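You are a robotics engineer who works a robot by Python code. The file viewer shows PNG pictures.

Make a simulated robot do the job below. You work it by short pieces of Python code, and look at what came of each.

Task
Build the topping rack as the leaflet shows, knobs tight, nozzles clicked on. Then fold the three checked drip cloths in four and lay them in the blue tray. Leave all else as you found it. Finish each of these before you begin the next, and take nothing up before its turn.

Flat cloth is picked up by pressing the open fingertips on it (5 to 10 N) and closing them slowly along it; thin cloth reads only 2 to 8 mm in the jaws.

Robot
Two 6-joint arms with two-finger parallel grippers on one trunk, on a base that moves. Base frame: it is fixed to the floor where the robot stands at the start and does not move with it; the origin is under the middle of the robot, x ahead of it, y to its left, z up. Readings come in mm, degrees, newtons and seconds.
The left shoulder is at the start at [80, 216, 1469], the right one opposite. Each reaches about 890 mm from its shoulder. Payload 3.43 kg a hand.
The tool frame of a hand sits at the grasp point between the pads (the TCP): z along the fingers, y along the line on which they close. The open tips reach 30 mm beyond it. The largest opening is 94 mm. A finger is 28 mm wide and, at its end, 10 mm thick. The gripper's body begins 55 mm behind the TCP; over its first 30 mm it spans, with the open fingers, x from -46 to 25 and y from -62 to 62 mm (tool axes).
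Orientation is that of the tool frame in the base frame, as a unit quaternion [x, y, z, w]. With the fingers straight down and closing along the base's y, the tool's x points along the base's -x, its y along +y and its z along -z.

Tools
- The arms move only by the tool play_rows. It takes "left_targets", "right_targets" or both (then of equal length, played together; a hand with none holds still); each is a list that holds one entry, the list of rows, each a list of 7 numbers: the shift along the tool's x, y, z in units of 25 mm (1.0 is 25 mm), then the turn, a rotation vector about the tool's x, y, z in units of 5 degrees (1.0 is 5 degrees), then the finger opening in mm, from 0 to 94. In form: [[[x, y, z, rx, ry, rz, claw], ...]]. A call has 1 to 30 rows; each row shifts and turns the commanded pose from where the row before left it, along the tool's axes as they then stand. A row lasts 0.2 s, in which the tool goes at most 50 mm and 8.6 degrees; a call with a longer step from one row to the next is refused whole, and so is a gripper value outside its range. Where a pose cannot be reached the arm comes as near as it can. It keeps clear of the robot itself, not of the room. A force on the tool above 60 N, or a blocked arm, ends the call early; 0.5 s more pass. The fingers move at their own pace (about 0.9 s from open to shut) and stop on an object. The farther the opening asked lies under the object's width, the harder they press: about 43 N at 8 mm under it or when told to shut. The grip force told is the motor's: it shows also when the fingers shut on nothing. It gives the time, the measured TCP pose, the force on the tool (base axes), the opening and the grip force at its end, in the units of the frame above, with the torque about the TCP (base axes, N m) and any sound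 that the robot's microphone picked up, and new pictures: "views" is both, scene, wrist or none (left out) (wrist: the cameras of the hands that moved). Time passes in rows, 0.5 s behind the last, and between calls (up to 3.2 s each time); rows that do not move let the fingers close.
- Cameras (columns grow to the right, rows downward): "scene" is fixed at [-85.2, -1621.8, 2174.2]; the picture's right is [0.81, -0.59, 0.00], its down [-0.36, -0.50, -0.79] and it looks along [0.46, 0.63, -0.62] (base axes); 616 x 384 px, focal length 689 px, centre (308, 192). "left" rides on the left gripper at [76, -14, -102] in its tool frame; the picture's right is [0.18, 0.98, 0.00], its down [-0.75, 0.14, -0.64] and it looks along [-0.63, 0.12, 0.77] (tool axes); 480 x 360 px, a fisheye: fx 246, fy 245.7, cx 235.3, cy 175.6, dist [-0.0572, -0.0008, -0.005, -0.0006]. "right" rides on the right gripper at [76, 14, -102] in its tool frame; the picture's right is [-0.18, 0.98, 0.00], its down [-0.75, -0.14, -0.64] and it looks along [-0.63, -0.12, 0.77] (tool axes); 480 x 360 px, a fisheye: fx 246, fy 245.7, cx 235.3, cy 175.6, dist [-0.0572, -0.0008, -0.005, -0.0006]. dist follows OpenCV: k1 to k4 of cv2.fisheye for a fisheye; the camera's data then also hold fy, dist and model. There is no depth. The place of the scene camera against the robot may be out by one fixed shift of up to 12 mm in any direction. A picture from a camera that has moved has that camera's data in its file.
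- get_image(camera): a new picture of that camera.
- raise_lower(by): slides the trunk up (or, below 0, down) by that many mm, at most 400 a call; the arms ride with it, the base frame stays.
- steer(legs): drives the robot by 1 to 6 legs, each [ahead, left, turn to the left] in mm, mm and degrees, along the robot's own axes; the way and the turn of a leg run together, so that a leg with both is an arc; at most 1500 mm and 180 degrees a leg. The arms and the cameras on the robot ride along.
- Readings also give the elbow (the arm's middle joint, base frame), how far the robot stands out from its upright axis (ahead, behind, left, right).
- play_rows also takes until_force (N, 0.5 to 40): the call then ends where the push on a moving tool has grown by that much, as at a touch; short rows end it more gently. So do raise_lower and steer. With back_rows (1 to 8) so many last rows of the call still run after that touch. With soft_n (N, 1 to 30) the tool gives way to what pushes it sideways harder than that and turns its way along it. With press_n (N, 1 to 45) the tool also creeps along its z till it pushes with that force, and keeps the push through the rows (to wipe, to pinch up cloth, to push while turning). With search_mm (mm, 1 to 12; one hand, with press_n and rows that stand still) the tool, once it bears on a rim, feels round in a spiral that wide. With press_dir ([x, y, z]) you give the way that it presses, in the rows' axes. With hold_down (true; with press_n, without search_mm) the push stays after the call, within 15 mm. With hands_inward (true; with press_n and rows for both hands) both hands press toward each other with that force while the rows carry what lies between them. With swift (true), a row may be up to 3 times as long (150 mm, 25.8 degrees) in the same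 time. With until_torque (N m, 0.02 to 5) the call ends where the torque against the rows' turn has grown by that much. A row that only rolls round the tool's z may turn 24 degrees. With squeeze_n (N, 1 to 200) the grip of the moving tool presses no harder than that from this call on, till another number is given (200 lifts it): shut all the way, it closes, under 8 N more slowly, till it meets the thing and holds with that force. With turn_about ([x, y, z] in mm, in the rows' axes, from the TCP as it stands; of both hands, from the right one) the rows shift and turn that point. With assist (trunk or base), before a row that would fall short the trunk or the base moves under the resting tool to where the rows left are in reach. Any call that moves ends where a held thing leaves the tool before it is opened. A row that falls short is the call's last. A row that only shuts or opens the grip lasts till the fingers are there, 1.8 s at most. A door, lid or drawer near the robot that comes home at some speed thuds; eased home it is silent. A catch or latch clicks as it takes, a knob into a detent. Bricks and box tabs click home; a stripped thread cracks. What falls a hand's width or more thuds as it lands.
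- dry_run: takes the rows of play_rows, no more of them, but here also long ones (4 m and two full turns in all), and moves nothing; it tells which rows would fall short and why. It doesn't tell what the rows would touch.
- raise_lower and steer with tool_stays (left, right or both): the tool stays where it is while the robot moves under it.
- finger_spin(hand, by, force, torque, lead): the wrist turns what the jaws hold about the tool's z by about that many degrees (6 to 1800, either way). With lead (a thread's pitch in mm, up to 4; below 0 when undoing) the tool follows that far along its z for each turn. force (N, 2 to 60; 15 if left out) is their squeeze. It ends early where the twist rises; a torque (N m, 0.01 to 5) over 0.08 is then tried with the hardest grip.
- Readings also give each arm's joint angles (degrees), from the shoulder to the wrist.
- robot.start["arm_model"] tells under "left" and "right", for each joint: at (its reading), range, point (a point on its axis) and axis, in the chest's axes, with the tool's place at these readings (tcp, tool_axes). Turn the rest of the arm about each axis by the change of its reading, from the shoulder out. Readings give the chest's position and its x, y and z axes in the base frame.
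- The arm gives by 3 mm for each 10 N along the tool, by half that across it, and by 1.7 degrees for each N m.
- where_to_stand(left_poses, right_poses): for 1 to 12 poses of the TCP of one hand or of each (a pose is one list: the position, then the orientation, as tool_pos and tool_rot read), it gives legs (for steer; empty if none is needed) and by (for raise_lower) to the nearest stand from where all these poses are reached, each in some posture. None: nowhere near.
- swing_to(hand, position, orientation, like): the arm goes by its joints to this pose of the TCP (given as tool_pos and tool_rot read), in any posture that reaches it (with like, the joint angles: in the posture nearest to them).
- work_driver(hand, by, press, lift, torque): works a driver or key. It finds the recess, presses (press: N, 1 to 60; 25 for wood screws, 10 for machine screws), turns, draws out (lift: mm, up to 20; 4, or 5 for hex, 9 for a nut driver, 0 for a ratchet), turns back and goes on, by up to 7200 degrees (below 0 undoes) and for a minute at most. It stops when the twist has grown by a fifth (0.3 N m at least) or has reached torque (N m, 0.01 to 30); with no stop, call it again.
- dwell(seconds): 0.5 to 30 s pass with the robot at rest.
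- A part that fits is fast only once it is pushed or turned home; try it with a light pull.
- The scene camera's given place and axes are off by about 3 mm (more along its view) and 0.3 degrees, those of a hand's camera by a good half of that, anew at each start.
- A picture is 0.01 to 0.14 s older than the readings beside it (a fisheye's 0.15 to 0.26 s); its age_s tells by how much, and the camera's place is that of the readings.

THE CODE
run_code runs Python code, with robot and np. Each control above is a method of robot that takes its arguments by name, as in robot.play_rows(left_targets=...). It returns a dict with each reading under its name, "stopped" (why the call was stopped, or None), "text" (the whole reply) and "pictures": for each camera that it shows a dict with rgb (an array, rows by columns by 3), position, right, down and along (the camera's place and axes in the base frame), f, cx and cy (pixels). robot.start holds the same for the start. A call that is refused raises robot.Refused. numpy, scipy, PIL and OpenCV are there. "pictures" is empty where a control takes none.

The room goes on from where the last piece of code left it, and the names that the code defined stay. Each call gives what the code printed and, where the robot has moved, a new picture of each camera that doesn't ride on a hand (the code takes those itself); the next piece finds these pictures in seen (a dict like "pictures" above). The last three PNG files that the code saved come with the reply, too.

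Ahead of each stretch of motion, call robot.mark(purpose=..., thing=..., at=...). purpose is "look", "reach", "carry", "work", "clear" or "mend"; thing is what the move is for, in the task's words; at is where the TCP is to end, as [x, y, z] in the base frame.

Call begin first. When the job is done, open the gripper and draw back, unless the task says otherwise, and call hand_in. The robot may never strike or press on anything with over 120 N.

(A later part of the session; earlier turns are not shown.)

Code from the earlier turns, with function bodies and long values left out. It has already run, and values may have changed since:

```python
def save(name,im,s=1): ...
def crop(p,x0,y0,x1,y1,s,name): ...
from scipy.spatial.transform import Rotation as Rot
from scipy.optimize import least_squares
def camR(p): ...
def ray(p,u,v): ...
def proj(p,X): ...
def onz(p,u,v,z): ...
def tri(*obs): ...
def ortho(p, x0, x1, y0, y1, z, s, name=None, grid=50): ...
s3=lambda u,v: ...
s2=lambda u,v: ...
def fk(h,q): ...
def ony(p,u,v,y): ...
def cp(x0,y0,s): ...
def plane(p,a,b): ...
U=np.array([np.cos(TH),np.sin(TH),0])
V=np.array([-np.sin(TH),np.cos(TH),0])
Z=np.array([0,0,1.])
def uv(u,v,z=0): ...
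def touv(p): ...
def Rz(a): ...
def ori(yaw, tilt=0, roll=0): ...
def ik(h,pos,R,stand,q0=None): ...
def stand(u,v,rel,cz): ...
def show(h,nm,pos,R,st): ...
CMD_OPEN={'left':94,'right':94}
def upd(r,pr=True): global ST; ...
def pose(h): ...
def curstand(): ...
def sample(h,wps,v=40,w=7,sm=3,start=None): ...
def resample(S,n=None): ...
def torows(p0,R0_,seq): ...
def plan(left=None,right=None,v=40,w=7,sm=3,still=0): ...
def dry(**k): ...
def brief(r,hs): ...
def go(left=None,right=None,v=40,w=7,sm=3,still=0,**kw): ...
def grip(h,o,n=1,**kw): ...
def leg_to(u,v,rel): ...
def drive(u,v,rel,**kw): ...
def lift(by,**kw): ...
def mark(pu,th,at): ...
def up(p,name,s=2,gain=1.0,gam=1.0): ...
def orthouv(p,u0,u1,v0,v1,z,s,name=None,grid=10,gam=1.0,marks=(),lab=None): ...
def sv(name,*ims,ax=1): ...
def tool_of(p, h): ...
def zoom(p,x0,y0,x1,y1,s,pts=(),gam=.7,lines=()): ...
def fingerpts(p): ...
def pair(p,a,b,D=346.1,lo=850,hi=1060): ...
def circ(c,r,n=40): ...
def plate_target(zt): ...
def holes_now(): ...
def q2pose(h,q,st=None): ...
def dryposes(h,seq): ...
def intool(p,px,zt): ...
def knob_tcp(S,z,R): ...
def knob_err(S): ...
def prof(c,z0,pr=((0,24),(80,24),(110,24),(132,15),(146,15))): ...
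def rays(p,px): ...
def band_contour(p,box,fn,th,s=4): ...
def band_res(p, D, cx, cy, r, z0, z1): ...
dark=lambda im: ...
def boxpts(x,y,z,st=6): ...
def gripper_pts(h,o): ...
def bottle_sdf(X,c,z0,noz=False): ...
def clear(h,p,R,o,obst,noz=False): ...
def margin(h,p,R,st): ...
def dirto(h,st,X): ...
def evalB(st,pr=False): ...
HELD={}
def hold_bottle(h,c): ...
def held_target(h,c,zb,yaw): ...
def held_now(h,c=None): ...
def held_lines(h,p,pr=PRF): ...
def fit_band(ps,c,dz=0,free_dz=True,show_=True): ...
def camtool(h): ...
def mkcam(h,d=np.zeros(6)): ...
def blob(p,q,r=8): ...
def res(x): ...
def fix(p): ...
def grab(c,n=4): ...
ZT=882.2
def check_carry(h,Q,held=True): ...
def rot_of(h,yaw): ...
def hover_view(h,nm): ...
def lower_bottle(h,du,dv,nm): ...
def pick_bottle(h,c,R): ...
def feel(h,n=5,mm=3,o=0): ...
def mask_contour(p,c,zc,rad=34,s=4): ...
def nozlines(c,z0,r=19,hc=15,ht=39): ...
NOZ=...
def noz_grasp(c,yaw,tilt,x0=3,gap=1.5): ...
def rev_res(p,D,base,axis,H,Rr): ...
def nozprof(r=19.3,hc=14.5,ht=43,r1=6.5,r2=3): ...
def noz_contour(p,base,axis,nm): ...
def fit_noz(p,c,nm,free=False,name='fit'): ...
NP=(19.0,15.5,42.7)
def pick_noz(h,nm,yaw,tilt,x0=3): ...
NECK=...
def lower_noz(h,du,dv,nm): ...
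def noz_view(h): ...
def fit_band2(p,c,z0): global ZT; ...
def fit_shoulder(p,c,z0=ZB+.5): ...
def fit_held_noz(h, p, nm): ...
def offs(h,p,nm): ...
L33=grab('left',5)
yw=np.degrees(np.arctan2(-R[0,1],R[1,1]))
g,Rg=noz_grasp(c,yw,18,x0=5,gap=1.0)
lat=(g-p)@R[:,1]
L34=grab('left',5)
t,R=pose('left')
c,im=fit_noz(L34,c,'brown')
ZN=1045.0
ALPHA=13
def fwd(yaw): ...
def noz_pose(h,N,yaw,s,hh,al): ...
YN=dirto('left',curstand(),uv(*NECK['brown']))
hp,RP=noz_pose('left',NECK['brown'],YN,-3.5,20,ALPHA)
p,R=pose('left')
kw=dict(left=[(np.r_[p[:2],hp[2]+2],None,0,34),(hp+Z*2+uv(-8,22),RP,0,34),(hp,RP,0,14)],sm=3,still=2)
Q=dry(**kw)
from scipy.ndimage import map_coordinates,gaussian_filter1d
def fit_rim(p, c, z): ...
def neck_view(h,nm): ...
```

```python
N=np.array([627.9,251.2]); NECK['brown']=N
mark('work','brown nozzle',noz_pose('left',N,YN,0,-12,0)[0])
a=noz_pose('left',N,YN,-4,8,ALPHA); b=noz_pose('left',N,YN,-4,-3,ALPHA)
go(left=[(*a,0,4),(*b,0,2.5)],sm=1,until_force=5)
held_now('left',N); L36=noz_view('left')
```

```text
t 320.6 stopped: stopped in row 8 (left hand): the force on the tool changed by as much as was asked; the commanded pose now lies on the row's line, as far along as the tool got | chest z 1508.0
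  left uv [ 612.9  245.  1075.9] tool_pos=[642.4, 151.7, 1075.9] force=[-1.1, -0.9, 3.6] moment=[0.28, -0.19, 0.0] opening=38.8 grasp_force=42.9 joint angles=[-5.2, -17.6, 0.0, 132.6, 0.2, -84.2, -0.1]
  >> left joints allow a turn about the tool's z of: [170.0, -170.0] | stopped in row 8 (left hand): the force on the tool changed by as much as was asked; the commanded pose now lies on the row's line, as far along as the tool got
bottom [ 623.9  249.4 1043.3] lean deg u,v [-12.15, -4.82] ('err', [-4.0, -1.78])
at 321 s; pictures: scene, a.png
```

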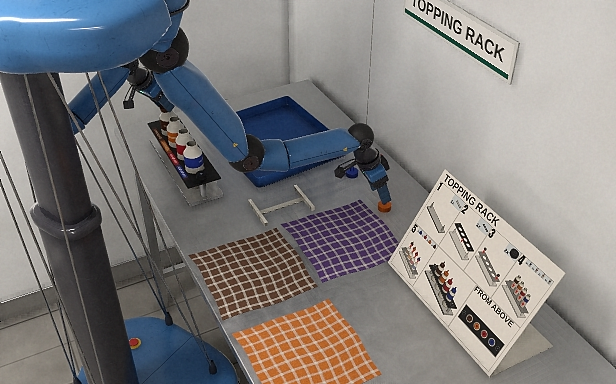

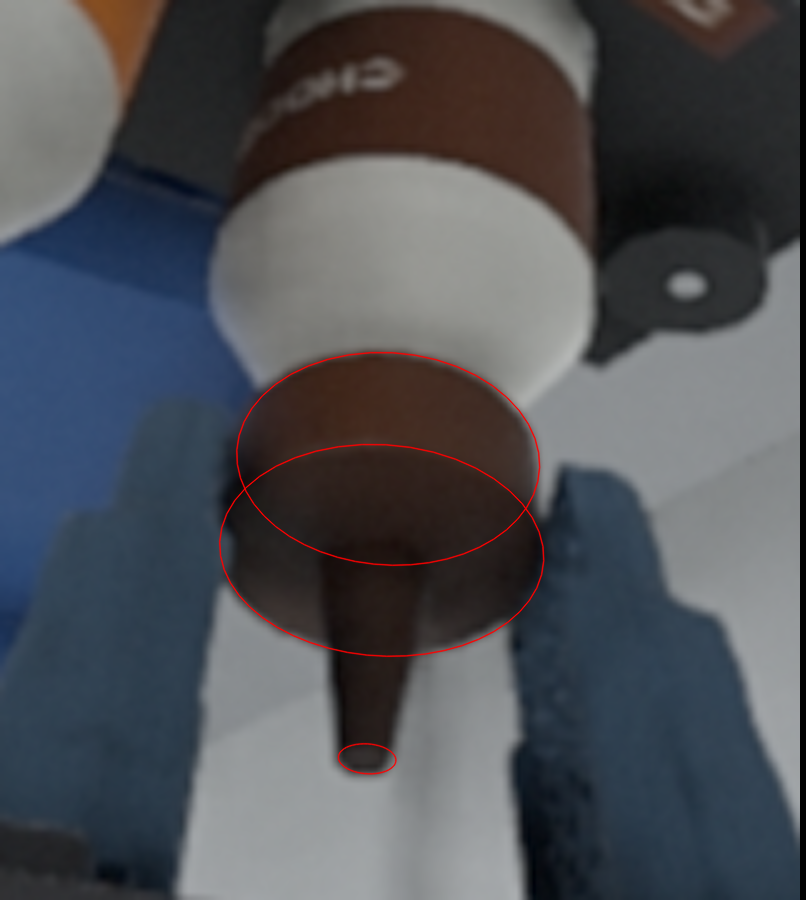

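```python
a=noz_pose('left',N,YN,1.2,-1.0,ALPHA); b=noz_pose('left',N,YN,0.8,-4.6,0); c_=noz_pose('left',N,YN,0.4,-14,0)
go(left=[(*a,0,2.5),(*b,0,3),(*c_,0,2.5)],w=3,sm=1,until_force=8)
held_now('left',N); L37=noz_view('left')
```

```text
t 323.0 stopped: None | chest z 1508.2
  left uv [ 624.   249.5 1069.6] tool_pos=[654.0, 154.5, 1069.6] force=[-1.0, -0.6, 10.0] moment=[0.08, -0.16, 0.02] opening=38.8 grasp_force=43.1 joint angles=[-5.5, -7.6, 0.0, 126.4, -0.4, -101.2, -0.1]
  >> left joints allow a turn about the tool's z of: [170.0, -170.0]
bottom [ 627.7  251.2 1035.2] lean deg u,v [0.08, -0.21] ('err', [-0.17, -0.02])
at 323 s; pictures: scene, a.png
```

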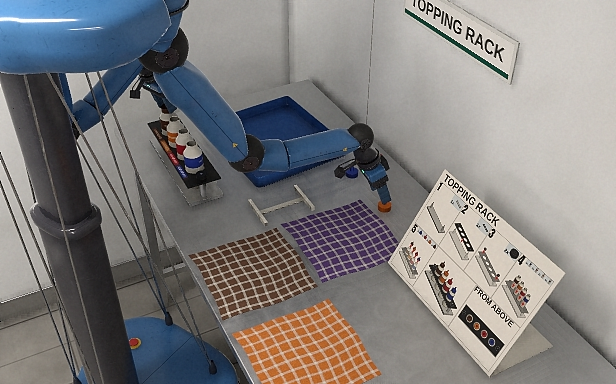

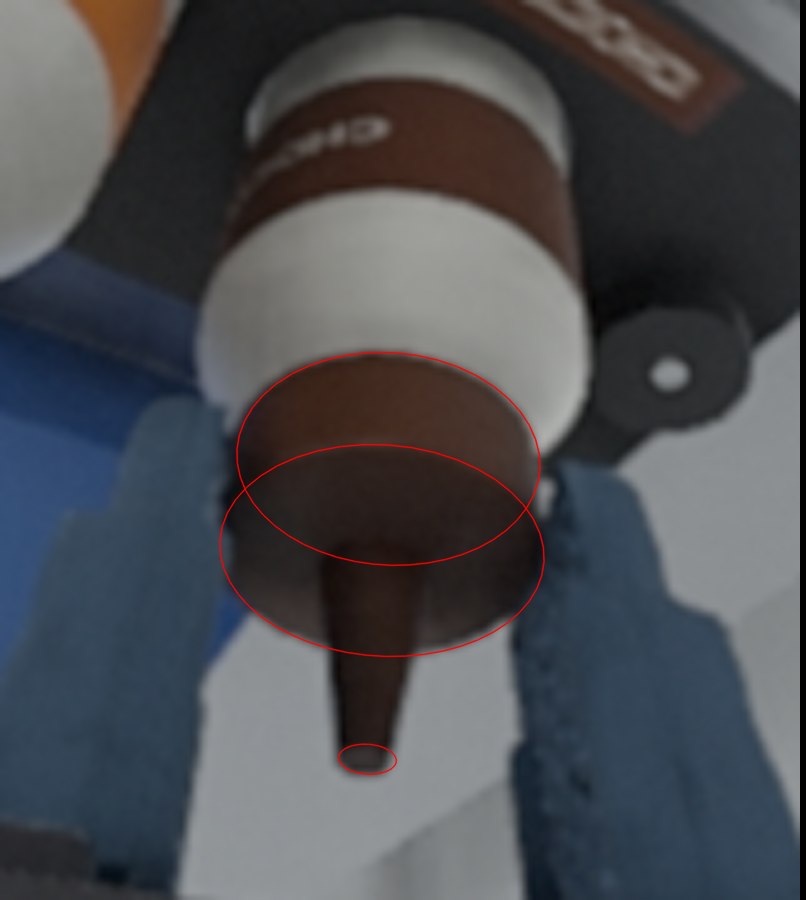

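```python
p,R=pose('left')
r=go(left=[(p-Z*15,None,0,2)],sm=1,until_force=28)
print(r['text'][-600:])
held_now('left',N); L38=noz_view('left')
```

```text
t 325.0 stopped: None | chest z 1508.0
  left uv [ 624.   248.8 1062.4] tool_pos=[653.9, 153.8, 1062.4] force=[-2.8, -0.6, 28.2] moment=[0.23, -0.55, 0.12] opening=38.8 grasp_force=43.2 joint angles=[-5.5, -8.5, 0.0, 125.6, -0.4, -98.5, 0.0]
  >> left joints allow a turn about the tool's z of: [170.0, -170.0]
os: [999.8, -478.6, 964.7]
right_tool_rot: [0.125, 0.977, -0.02, 0.172]
right_force: [-1.2, 1.0, -0.7]
right_moment: [-0.02, -0.17, 0.12]
right_opening: 57.9
right_grasp_force: 0.0
right_joint angles: [34.1, 21.8, 0.0, 69.7, 0.1, -71.6, -0.1]
right_elbow: [626.0, -380.0, 1186.0]
left joints allow a turn about the tool's z of: [170.0, -170.0]
trunk travel left (down, up): [-840.0, 0.0]
robot x, y, heading: [314.3, -162.6, 19.3]
stands out: [580.0, 410.0, 380.0, 570.0]
chest position: [312.3, -161.9, 1508.0]
chest axes: [[0.9429, 0.333, 0.0021], [-0.333, 0.9429, 0.0006], [-0.0017, -0.0013, 1.0]]
bottom [ 628.3  250.7 1028.1] lean deg u,v [-0.91, -0.6] ('err', [0.42, -0.49])
at 325 s; pictures: scene, a.png
```

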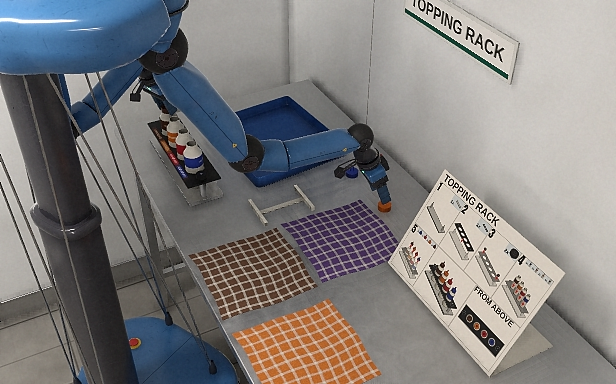

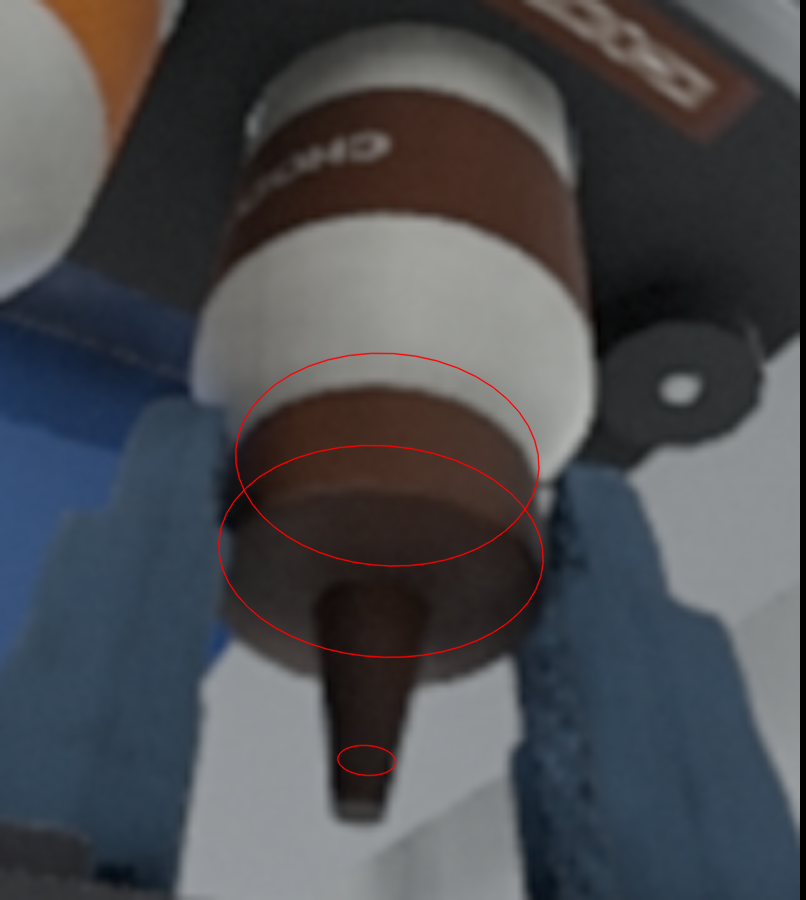

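```python
p,R=pose('left')
go(left=[(p+Z*8,None,0,4)],sm=1)
grip('left',48)
def press_pose(N,yaw,tilt,ztop,s=0.):
    th=np.radians(tilt); return uv(*N,ztop+14*np.sin(th)+30*np.cos(th))+fwd(yaw)*(s+14*np.cos(th)-30*np.sin(th)),ori(yaw,tilt)
N=np.array([627.8,251.0])
pp,Rp=press_pose(N,YN,14,1050.7+8,s=-1.5); print(margin('left',pp,Rp,curstand()))
p,R=pose('left')
go(left=[(np.r_[p[:2],pp[2]],None,46,12),(pp,Rp,44,8)],sm=2)
grip('left',18,n=2)
L39=grab('left',5)
sv('a',zoom(L39,160,30,320,210,5,lines=nozlines(N,1035.2,*NP),gam=.7))
```

```text
t 325.9 stopped: None | chest z 1507.8
  left uv [ 624.2  249.4 1062.8] tool_pos=[654.2, 154.4, 1062.8] force=[-3.1, 1.3, 9.0] moment=[-0.18, -0.65, -0.06] opening=38.8 grasp_force=42.7 joint angles=[-5.4, -8.2, 0.0, 125.7, -0.3, -99.5, -0.1]
  >> left joints allow a turn about the tool's z of: [170.0, -170.0]
t 327.1 stopped: None | chest z 1507.9
  left uv [ 624.9  250.3 1062. ] tool_pos=[655.0, 155.2, 1062.0] force=[-0.6, 0.5, 2.3] moment=[-0.13, -0.16, -0.05] opening=47.8 grasp_force=0.0 joint angles=[-5.4, -8.3, 0.0, 125.6, -0.3, -99.3, -0.1]
  >> left joints allow a turn about the tool's z of: [170.0, -170.0]
(np.float64(4.249009470016301), array([  -5.3,   -2.6,    0. ,  126.4,   -0. , -109.8,    0. ]), array([ 338.6,   74.9, 1144.4]))
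t 328.7 stopped: None | chest z 1508.0
  left uv [ 632.   252.2 1087.2] tool_pos=[662.3, 156.0, 1087.2] force=[-2.5, 0.3, 0.8] moment=[0.04, -0.48, -0.4] opening=44.8 grasp_force=0.0 joint angles=[-5.4, -2.7, 0.0, 125.7, 0.0, -109.5, 0.0]
  >> left joints allow a turn about the tool's z of: [170.0, -170.0]
t 329.7 stopped: None | chest z 1508.0
  left uv [ 632.2  252.2 1087. ] tool_pos=[662.5, 156.0, 1087.0] force=[-2.4, 0.2, 0.7] moment=[0.05, -0.49, -0.38] opening=17.8 grasp_force=0.1 joint angles=[-5.4, -2.7, 0.0, 125.8, 0.0, -109.4, 0.0]
  >> left joints allow a turn about the tool's z of: [170.0, -170.0]
at 330 s; pictures: scene, a.png
```

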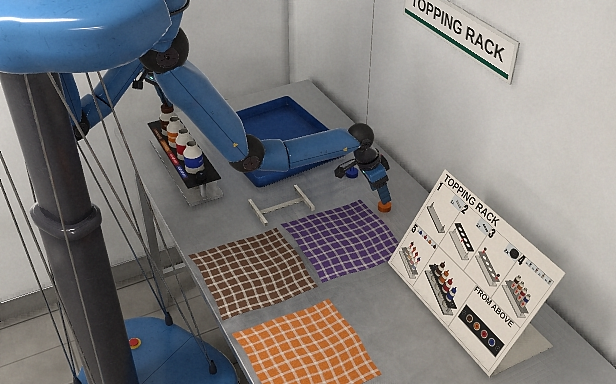

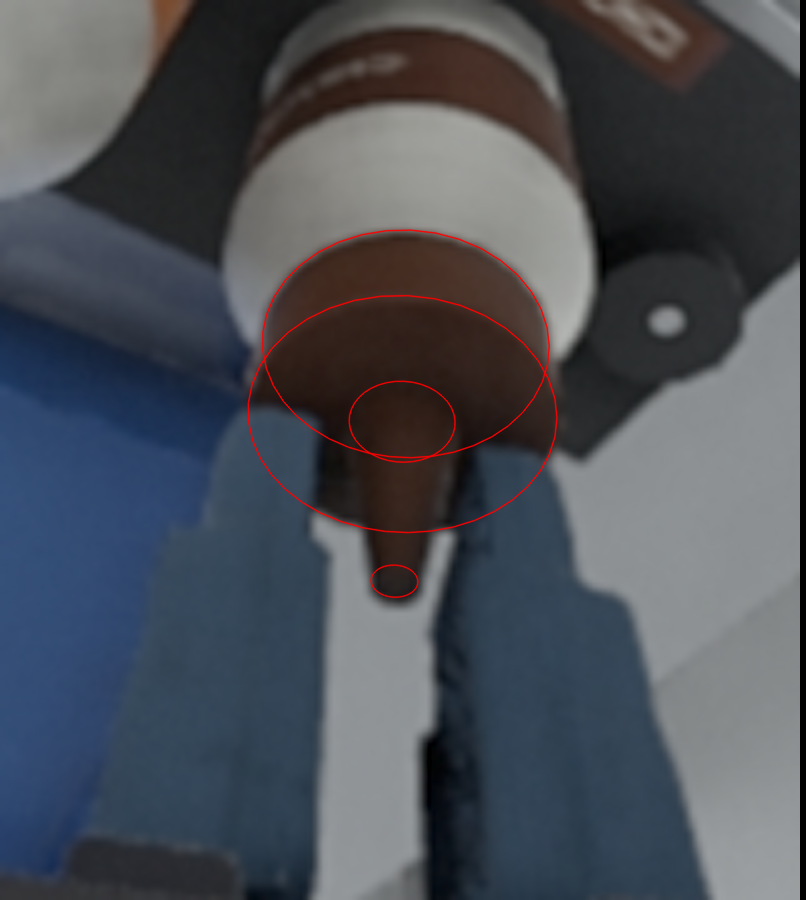

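```python
p,R=pose('left')
r=go(left=[(p-Z*26,None,18,2)],sm=1,until_force=40)
print([k for k in r if 'sound' in k or 'hear' in k])
L40=grab('left',5)
sv('a',zoom(L40,160,30,320,210,5,lines=nozlines(N,1035.2,*NP),gam=.7))
```

```text
t 333.0 stopped: stopped in row 13 (left hand): the force on the tool changed by as much as was asked; the commanded pose now lies on the row's line, as far along as the tool got | chest z 1507.7
  left uv [ 632.5  253.  1081.8] tool_pos=[662.9, 156.7, 1081.8] force=[-2.9, -0.1, 6.9] moment=[0.19, -0.4, -0.22] opening=17.7 grasp_force=0.0 joint angles=[-5.3, -3.1, 0.0, 125.1, 0.0, -108.1, -0.1]
  >> left joints allow a turn about the tool's z of: [170.0, -170.0] | heard: snap | stopped in row 13 (left hand): the force on the tool changed by as much as was asked; the commanded pose now lies on the row's line, as far along as the tool got
['heard']
at 333 s; pictures: scene, a.png
```

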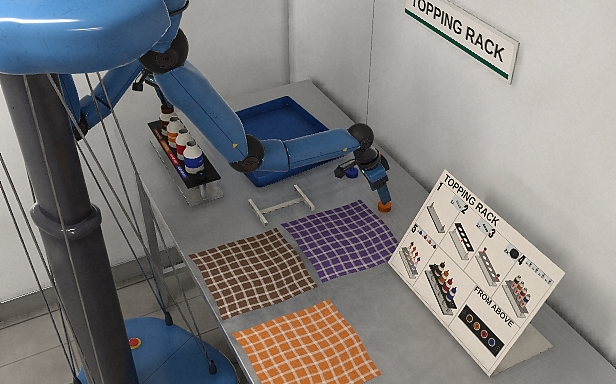

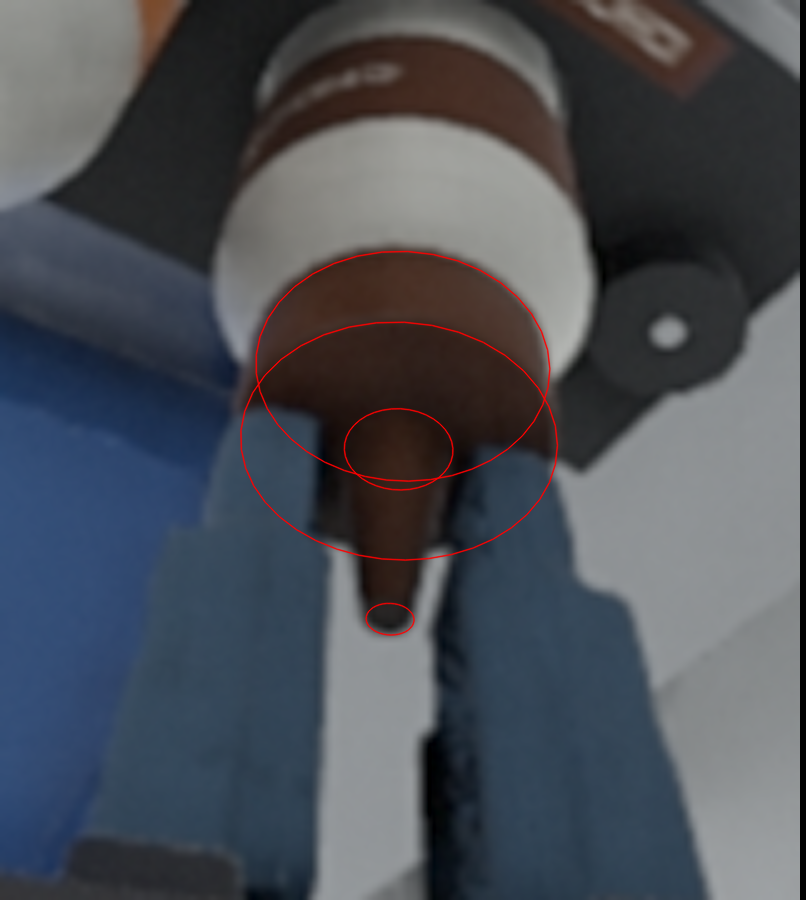

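```python
def pull_check(h,regrip=True):
    if regrip: grip(h,0,n=2,squeeze_n=14)
    a=grab(h,3); p,R=pose(h)
    go(**{h:[(p+Z*6,None,0,3)]},sm=1,still=1)
    b=grab(h,3); print('hand rose',pose(h)[0][2]-p[2])
    sv('a',zoom(a,160,10,320,210,4),zoom(b,160,10,320,210,4))
    return a,b
A_,B_=pull_check('left')
```

```text
t 334.3 stopped: None | chest z 1508.0
  left uv [ 631.6  251.9 1082.1] tool_pos=[661.9, 155.8, 1082.1] force=[-0.7, 1.1, 9.4] moment=[0.09, -0.28, -0.25] opening=12.5 grasp_force=12.8 joint angles=[-5.3, -3.2, 0.0, 125.2, 0.1, -108.1, 0.1]
  >> left joints allow a turn about the tool's z of: [170.0, -170.0]
t 335.0 stopped: None | chest z 1507.9
  left uv [ 632.1  252.2 1084.7] tool_pos=[662.4, 156.0, 1084.7] force=[-1.2, -0.5, -0.2] moment=[0.15, -0.4, -0.23] opening=12.5 grasp_force=12.9 joint angles=[-5.3, -3.0, 0.0, 125.6, 0.1, -108.8, 0.1]
  >> left joints allow a turn about the tool's z of: [170.0, -170.0]
hand rose 2.6000000000001364
at 335 s; pictures: scene, a.png
```

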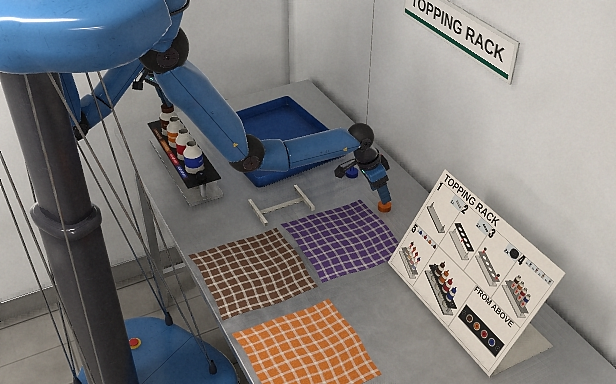

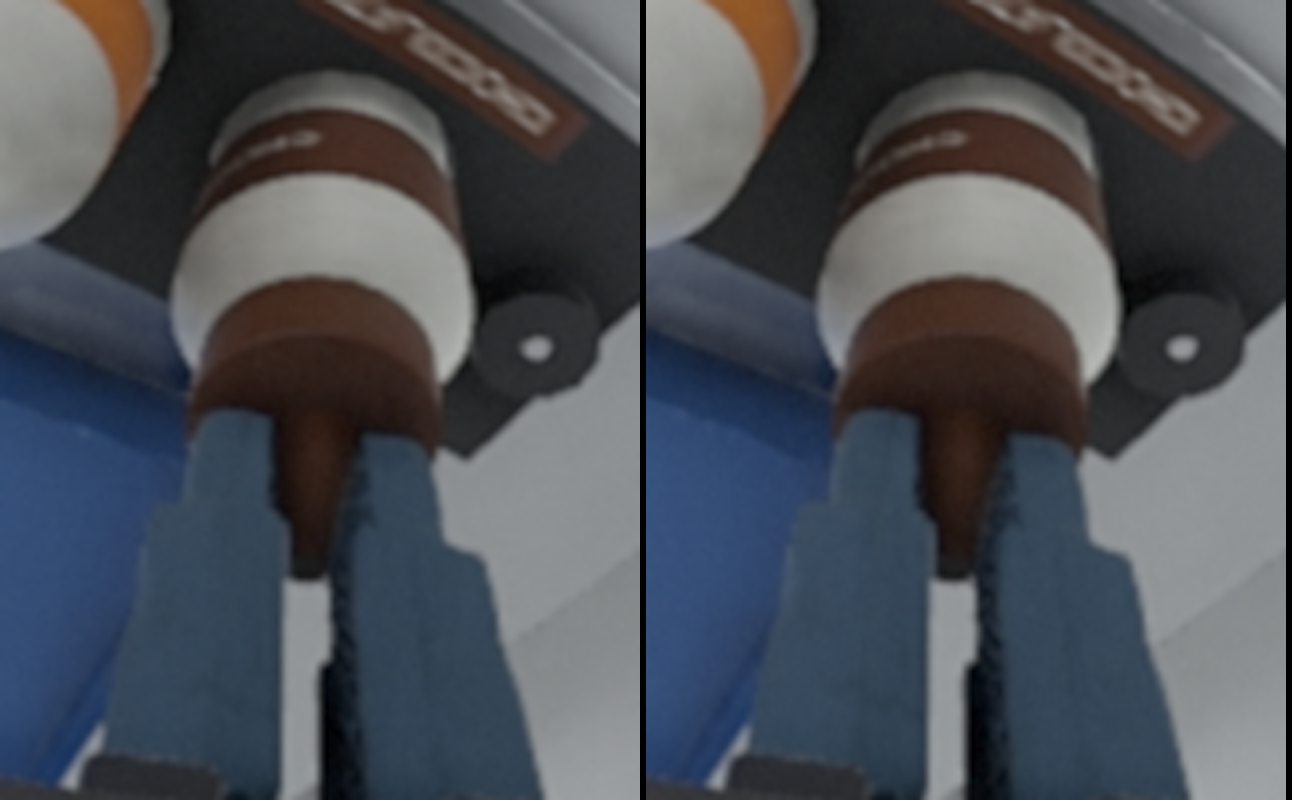

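```python
p,R=pose('left')
go(left=[(p+Z*5,None,0,3)],sm=1,still=1)
C_=grab('left',3)
sv('a',zoom(B_,160,10,320,210,4),zoom(C_,160,10,320,210,4))
```

```text
t 335.7 stopped: None | chest z 1508.0
  left uv [ 632.   252.1 1090.1] tool_pos=[662.3, 155.9, 1090.1] force=[-1.8, -0.9, 0.7] moment=[0.1, -0.38, -0.13] opening=12.5 grasp_force=12.7 joint angles=[-5.4, -2.6, 0.0, 126.2, 0.1, -109.9, 0.1]
  >> left joints allow a turn about the tool's z of: [170.0, -170.0]
at 336 s; pictures: scene, a.png
```

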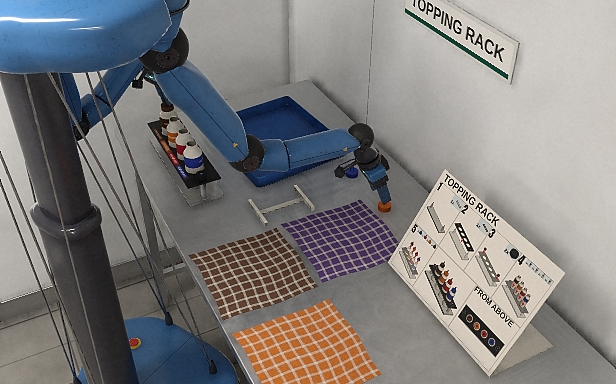

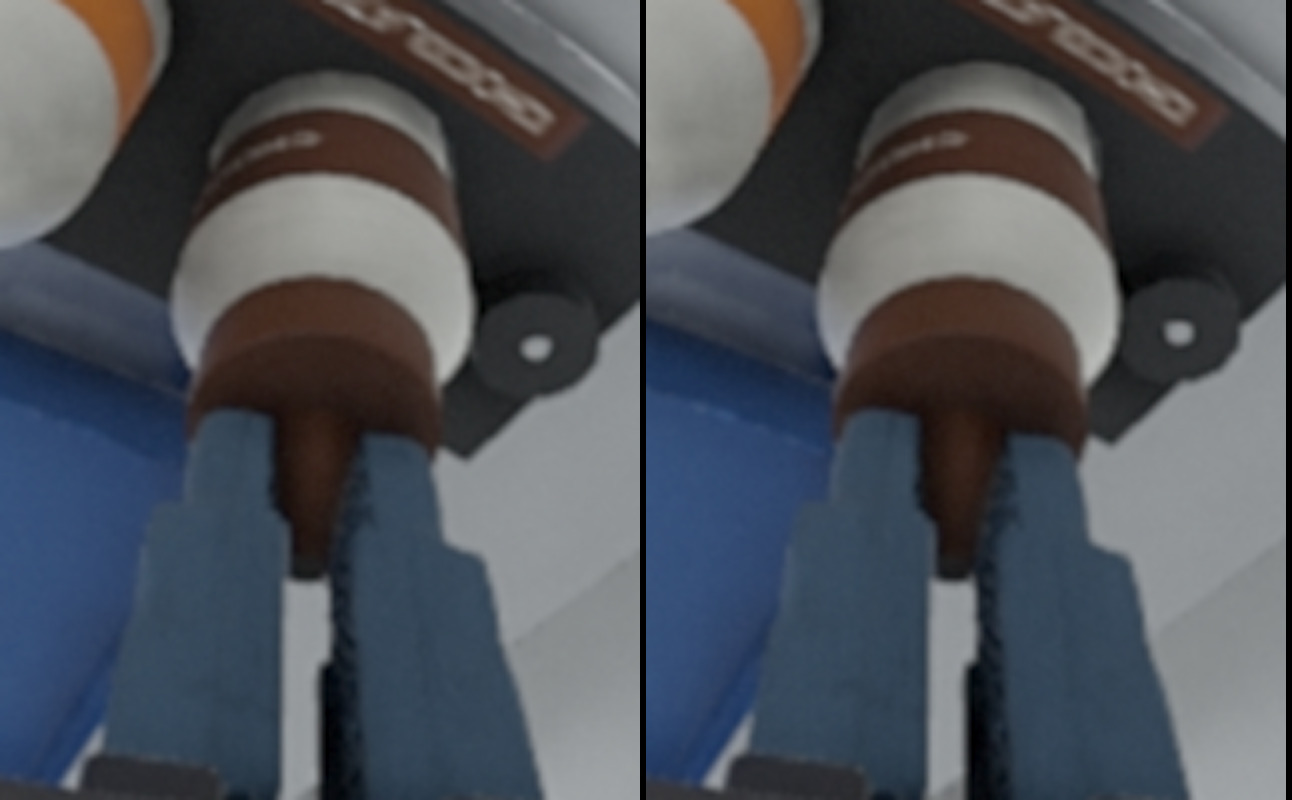

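```python
import time
print(pose('left')); print(pose('right')); print(touv(pose('left')[0]), touv(pose('right')[0]))
print(CMD_OPEN, NECK, NOZ, HELD)
```

```text
(array([ 662.3,  155.9, 1090.1]), array([[-0.9, -0.2,  0.2],
       [-0.2,  1. ,  0.1],
       [-0.2, -0. , -1. ]]))
(array([1001.5, -477.6,  964.1]), array([[-0.9,  0.3,  0.3],
       [ 0.2,  1. , -0.1],
       [-0.3,  0. , -0.9]]))
[ 632.   252.1 1090.1] [1061.1 -324.3  964.1]
{'left': 0.0, 'right': 58.0} {'brown': array([627.9, 251.2]), 'orange': array([628., 177.]), 'red': array([628.9, 101.5]), 'blue': array([628.4,  25. ])} {'brown': array([561.5, 398.7]), 'orange': array([1083.6, -325.4]), 'red': array([1189.5, -139.8]), 'blue': array([1085., -139.])} {'left': (array([ 6.5, -0.1, 34. ]), array([-0.3,  0. , -1. ]), array([[-0.9, -0.3,  0.3],
       [-0.2,  1. ,  0.1],
       [-0.3,  0. , -1. ]])), 'right': (array([ 38.9,  -0. , 107.2]), array([-0.3, -0. , -0.9]), array([[-0.9,  0.1,  0.3],
       [ 0.1,  1. , -0. ],
       [-0.3, -0. , -0.9]]))}
at 336 s; pictures: none, as the robot has not moved
```

```python
s=grab('scene',4); l=grab('left',3); r=grab('right',3)
sv('a',zoom(s,0,0,616,384,2,gam=.8))
sv('b',zoom(l,0,0,480,360,2,gam=.8),zoom(r,0,0,480,360,2,gam=.8))
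```

```text
at 336 s; pictures: a.png, b.png
```

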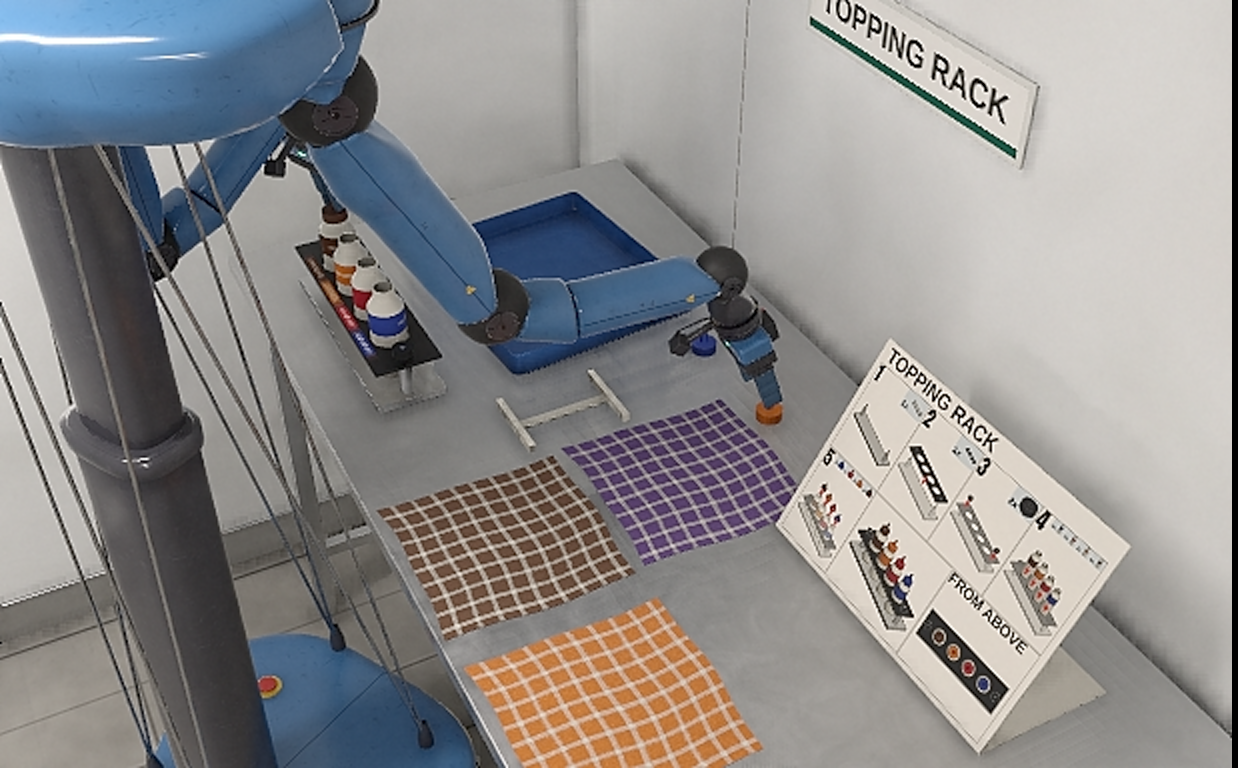

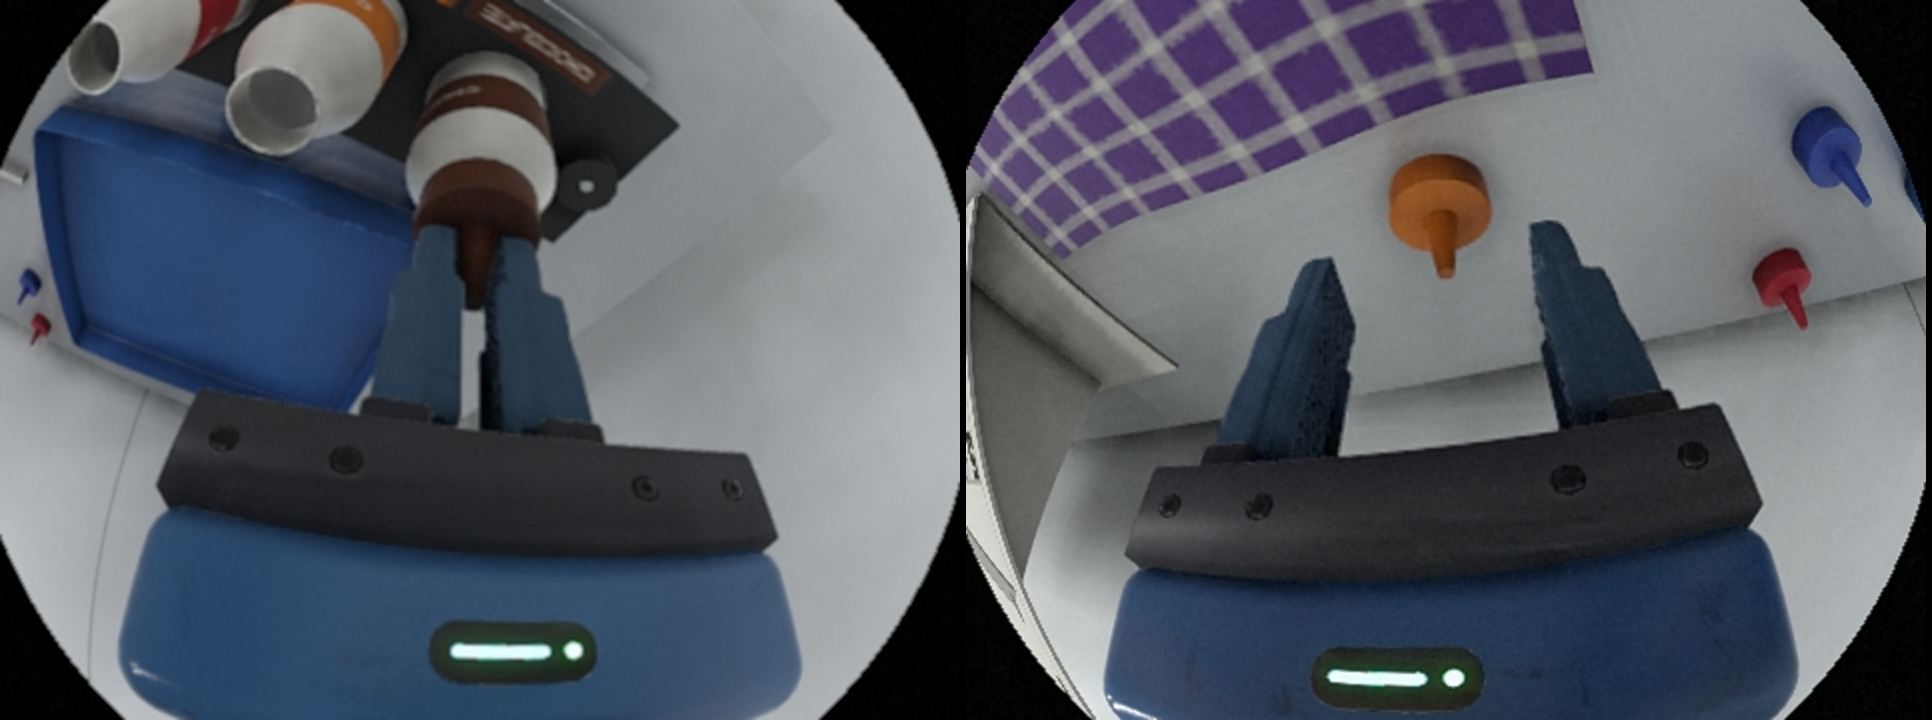

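```python
p,R=pose('left')
st=curstand(); print(st)
park=(uv(530,430,1120),ori(40,22))
show('left','up',p+Z*42,ori(YN,20),st); show('left','park',*park,st)
Q=dry(left=[(p+Z*35,ori(YN,18),45,12),(park[0],park[1],45)])
print(np.degrees(np.arctan2(-R[0,1],R[1,1])))
```

```text
(315.2, -160.1, 19.4, 1508.0)
up             left [  -5.3   -2.7  133.6   -0.  -111.     0.1] err 0.0 elbow uv [ 323.4  123.7 1144.5]
park           left [  27.9   -0.2  127.8    2.8 -105.7   -6. ] err 0.0 elbow uv [ 325.   145.6 1145.7]
rows 11
every row is in reach
14.223995221337542
at 336 s; pictures: scene
```

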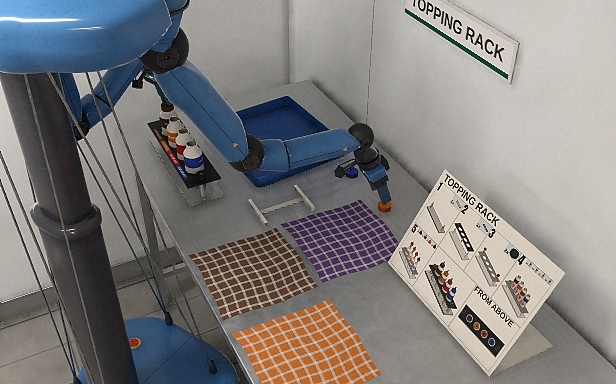

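```python
p,R=pose('left')
mark('work','brown nozzle',p-Z*6)
go(left=[(p-Z*6,None,0,4)],sm=1)
mark('clear','brown nozzle',park[0])
grip('left',36,n=1)
p,R=pose('left')
go(left=[(p+Z*36,ori(YN,18),45,14),(park[0],park[1],45)],sm=2)
q=grab('right',5); c,im=fit_noz(q,NOZ['orange'],'orange'); sv('a',im)
```

```text
t 336.4 stopped: None | chest z 1508.0
  left uv [ 631.7  252.7 1084.3] tool_pos=[662.1, 156.6, 1084.3] force=[-2.0, 0.8, -0.3] moment=[0.01, -0.51, 0.0] opening=12.5 grasp_force=13.0 joint angles=[-5.2, -3.1, 0.0, 125.6, 0.1, -108.7, -0.1]
  >> left joints allow a turn about the tool's z of: [170.0, -170.0]
t 337.2 stopped: None | chest z 1508.0
  left uv [ 631.9  252.8 1084.1] tool_pos=[662.3, 156.6, 1084.1] force=[-2.1, 1.2, -0.1] moment=[-0.07, -0.53, -0.03] opening=35.5 grasp_force=0.1 joint angles=[-5.2, -3.0, 0.0, 125.5, 0.1, -108.6, -0.1]
  >> left joints allow a turn about the tool's z of: [170.0, -170.0]
t 339.5 stopped: None | chest z 1508.0
  left uv [ 529.4  429.8 1120.3] tool_pos=[587.1, 346.8, 1120.3] force=[-2.2, 0.4, 0.6] moment=[-0.16, -0.47, -0.01] opening=44.5 grasp_force=0.1 joint angles=[27.8, -0.1, 0.0, 127.9, 2.8, -106.1, -5.6]
  >> left joints allow a turn about the tool's z of: [160.0, -170.0]
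orange [1083.85, -325.62] res 0.17
at 339 s; pictures: scene, a.png
```

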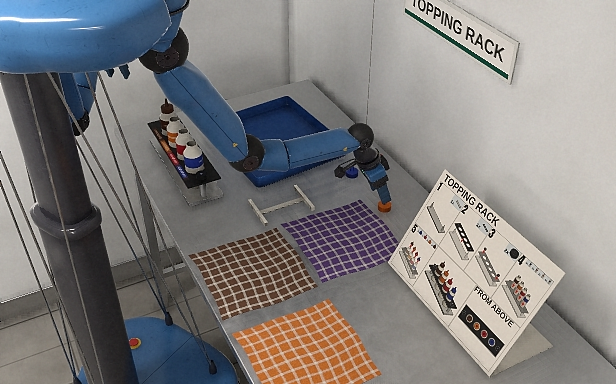

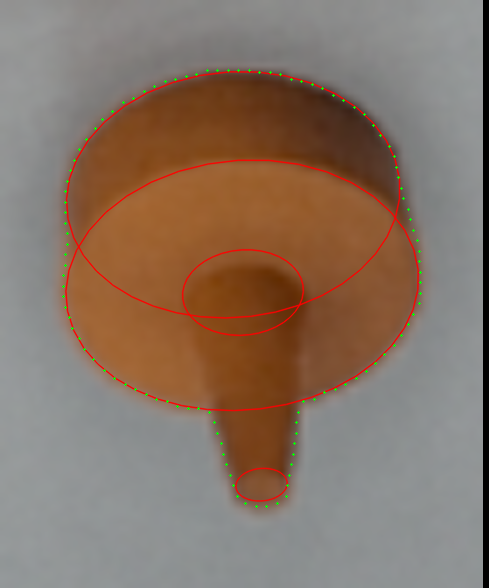

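```python
NOZ['orange']=c
st=curstand(); pr,Rr=pose('right'); yo=np.degrees(np.arctan2(-Rr[0,1],Rr[1,1])); print(yo, dirto('right',st,uv(*c)))
g,Rg=noz_grasp(NOZ['orange'],yo,20,5); show('right','grasp',g,Rg,st)
HELD['right']=(Rg.T@(uv(*c,ZT)-g),Rg.T@Z,Rg.copy())
for nm in ('orange','red','blue'):
    y=dirto('right',st,uv(*NECK[nm])); print(nm,y)
    obst=[(NECK[k],895.) for k in NECK if k!=nm]
    for a in ((-3.5,20,13),(-4,-3,13),(0.4,-14,0)):
        P=noz_pose('right',NECK[nm],y,*a); show('right',str(a),*P,st); print('   clear',clear('right',*P,38,obst,True))
    P=press_pose(NECK[nm],y,14,1058.7,-1.5); show('right','press',*P,st)
```

```text
-14.564730093431892 -14.501216908245194
grasp          right [ 33.9  27.3  52.2  -0.  -59.6   0.1] err 0.0 elbow uv [ 704.7 -285.7 1203.2]
orange 66.12876449497168
(-3.5, 20, 13) right [-46.7  -0.3 119.7   0.  -86.4   0. ] err 0.0 elbow uv [ 515.9 -231.  1145.6]
   clear 43.65401033610953
(-4, -3, 13)   right [-46.7  -1.7 116.8   0.  -82.1   0. ] err 0.0 elbow uv [ 513.5 -239.6 1144.8]
   clear 30.746792494079937
(0.4, -14, 0)  right [-46.7   7.  108.8   0.  -95.8   0. ] err 0.0 elbow uv [ 528.  -186.7 1153. ]
   clear 34.27887744127116
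press          right [ -46.7   13.4  106.5    0.  -105.8    0. ] err 0.0 elbow uv [ 538.3 -149.5 1164.1]
red 63.03045403359564
(-3.5, 20, 13) right [-43.6 -11.6 131.   -0.  -86.4   0. ] err 0.0 elbow uv [ 494.9 -299.9 1145.8]
   clear 43.7759430489441
(-4, -3, 13)   right [-43.6 -13.1 127.9  -0.  -81.8   0. ] err 0.0 elbow uv [ 491.9 -308.9 1146.8]
   clear 30.85941809431415
(0.4, -14, 0)  right [-43.6  -3.9 121.4   0.  -97.5   0. ] err 0.0 elbow uv [ 510.5 -253.2 1144.1]
   clear 34.08583407536215
press          right [ -43.6    2.9  120.1    0.  -109.     0. ] err 0.0 elbow uv [ 524.  -212.6 1148.1]
blue 58.69764617179437
(-3.5, 20, 13) right [-39.3 -24.3 140.4  -0.  -83.1   0. ] err 0.0 elbow uv [ 461.9 -371.1 1162.6]
   clear 52.70979557016731
(-4, -3, 13)   right [-39.3 -25.7 136.9  -0.  -78.3   0. ] err 0.0 elbow uv [ 458.7 -378.9 1165.5]
   clear 42.25698313725285
(0.4, -14, 0)  right [-39.3 -15.5 132.1   0.  -96.6   0. ] err 0.0 elbow uv [ 482.8 -321.5 1149.1]
   clear 33.46975588892431
press          right [ -39.3   -8.1  131.9    0.  -109.8    0. ] err 0.0 elbow uv [ 500.8 -278.5 1144.2]
at 339 s; pictures: none, as the robot has not moved
```

```python
mark('reach','orange nozzle',g)
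q=pick_noz('right','orange',yo,20,5)
y=dirto('right',st,uv(*NECK['orange'])); YO=y
P=noz_pose('right',NECK['orange'],YO,-3.5,20,13)
p,R=pose('right')
wp=[(p+Z*70-U*25,R,0,25),(uv(800,-60,1135),ori(25,27),0),(P[0]+Z*28+U*22-V*22,P[1],0),(P[0],P[1],0,15)]
Q=dry(right=wp,sm=3)
obst=[(NECK[k],895.) for k in NECK]
for a in Q['right'][-10:]: print(touv(a[0]).round(0), round(clear('right',a[0],a[1],38,obst,False),1), touv(a[0]+a[1]@HELD['right'][0]).round(0))
```

```text
t 341.5 stopped: None | chest z 1508.0
  right uv [1078.7 -325.4  916.4] tool_pos=[1018.7, -481.3, 916.4] force=[-0.8, 2.0, 0.1] moment=[-0.35, 0.02, 0.0] opening=48.9 grasp_force=0.1 joint angles=[34.0, 27.3, 0.0, 52.3, -0.1, -59.6, 0.1]
  >> right joints allow a turn about the tool's z of: [170.0, -170.0]
t 342.8 stopped: None | chest z 1508.0
  right uv [1078.7 -325.1  916. ] tool_pos=[1018.8, -481.0, 916.0] force=[-1.1, 1.6, 1.1] moment=[-0.26, -0.12, -0.17] opening=38.8 grasp_force=43.1 joint angles=[33.9, 27.4, 0.0, 52.1, -0.1, -59.4, 0.1]
  >> right joints allow a turn about the tool's z of: [170.0, -170.0]
orange [1083.34, -326.14] res 0.57
in tool [ 7.1 -0.4 33.4]
rows 24
every row is in reach
[ 773.  -25. 1133.] 126.4 [ 780.  -19. 1100.]
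[ 748.    7. 1132.] 101.2 [ 755.   14. 1099.]
[ 724.   39. 1130.] 84.7 [ 730.   47. 1098.]
[ 699.   70. 1128.] 62.3 [ 705.   80. 1096.]
[ 675.  102. 1127.] 52.1 [ 680.  112. 1095.]
[ 654.  129. 1124.] 51.6 [ 658.  140. 1092.]
[ 640.  146. 1117.] 41.5 [ 643.  157. 1085.]
[ 631.  154. 1107.] 31.3 [ 635.  166. 1075.]
[ 626.  160. 1100.] 24.5 [ 629.  171. 1068.]
[ 623.  162. 1097.] 22.0 [ 627.  174. 1065.]
at 343 s; pictures: scene, a.png
```

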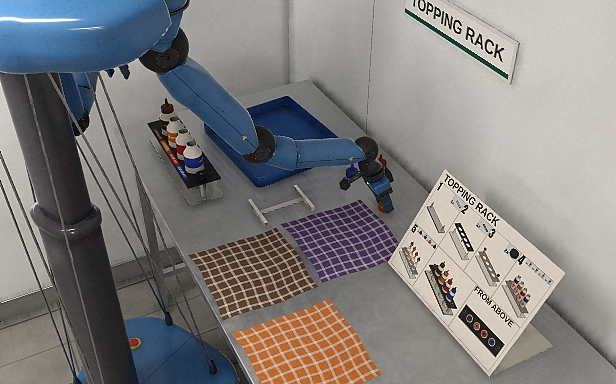

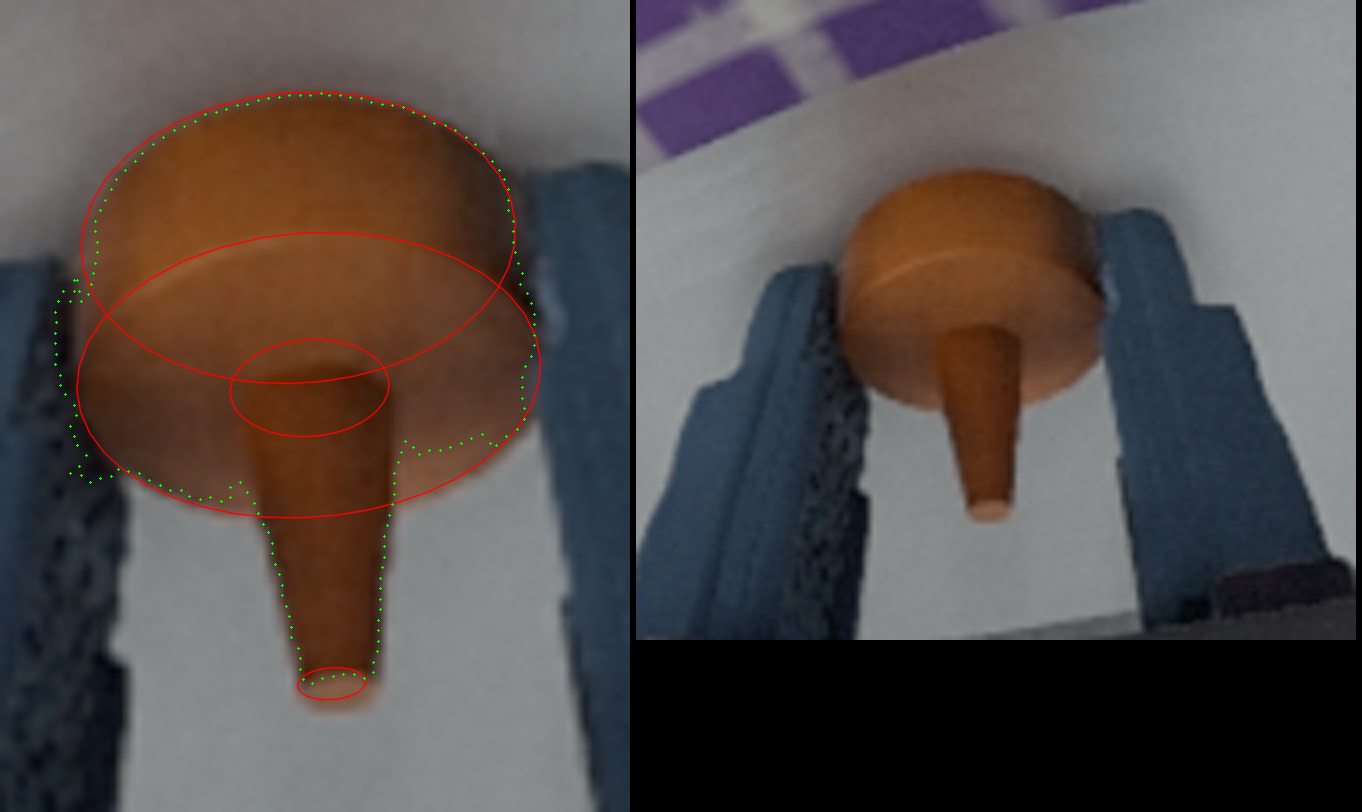

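```python
t,R=pose('right'); b=R.T@(uv(1083.85,-325.6,ZT)-t); print(b); b[1]=0
HELD['right']=(b,R.T@Z,R.copy())
P=noz_pose('right',NECK['orange'],YO,-3.5,20,13)
wp=[(t+Z*70-U*25,R,0,25),(uv(800,-60,1135),ori(25,27),0),(P[0]+Z*28+U*22-V*22,P[1],0),(P[0],P[1],0,15)]
mark('carry','orange nozzle',P[0])
go(right=wp,sm=3,still=2)
pn,cn=neck_view('right','orange')
```

```text
[ 6.7  0.1 33.5]
t 348.3 stopped: None | chest z 1508.0
  right uv [ 622.5  161.1 1096.9] tool_pos=[639.5, 67.3, 1096.9] force=[-0.7, -0.1, -0.1] moment=[-0.01, -0.02, -0.06] opening=38.8 grasp_force=42.9 joint angles=[-47.1, -0.4, 0.0, 119.8, -0.5, -86.2, 0.2]
  >> right joints allow a turn about the tool's z of: [170.0, -170.0]
bottom [ 626.1  173.4 1065.2] lean deg u,v [-3.64, -12.62] ('err', [-1.93, -3.64])
rim [626.65, 177.2] 27 0.18 shoulder [628.  179.9   0.4]
at 348 s; pictures: scene, a.png
```

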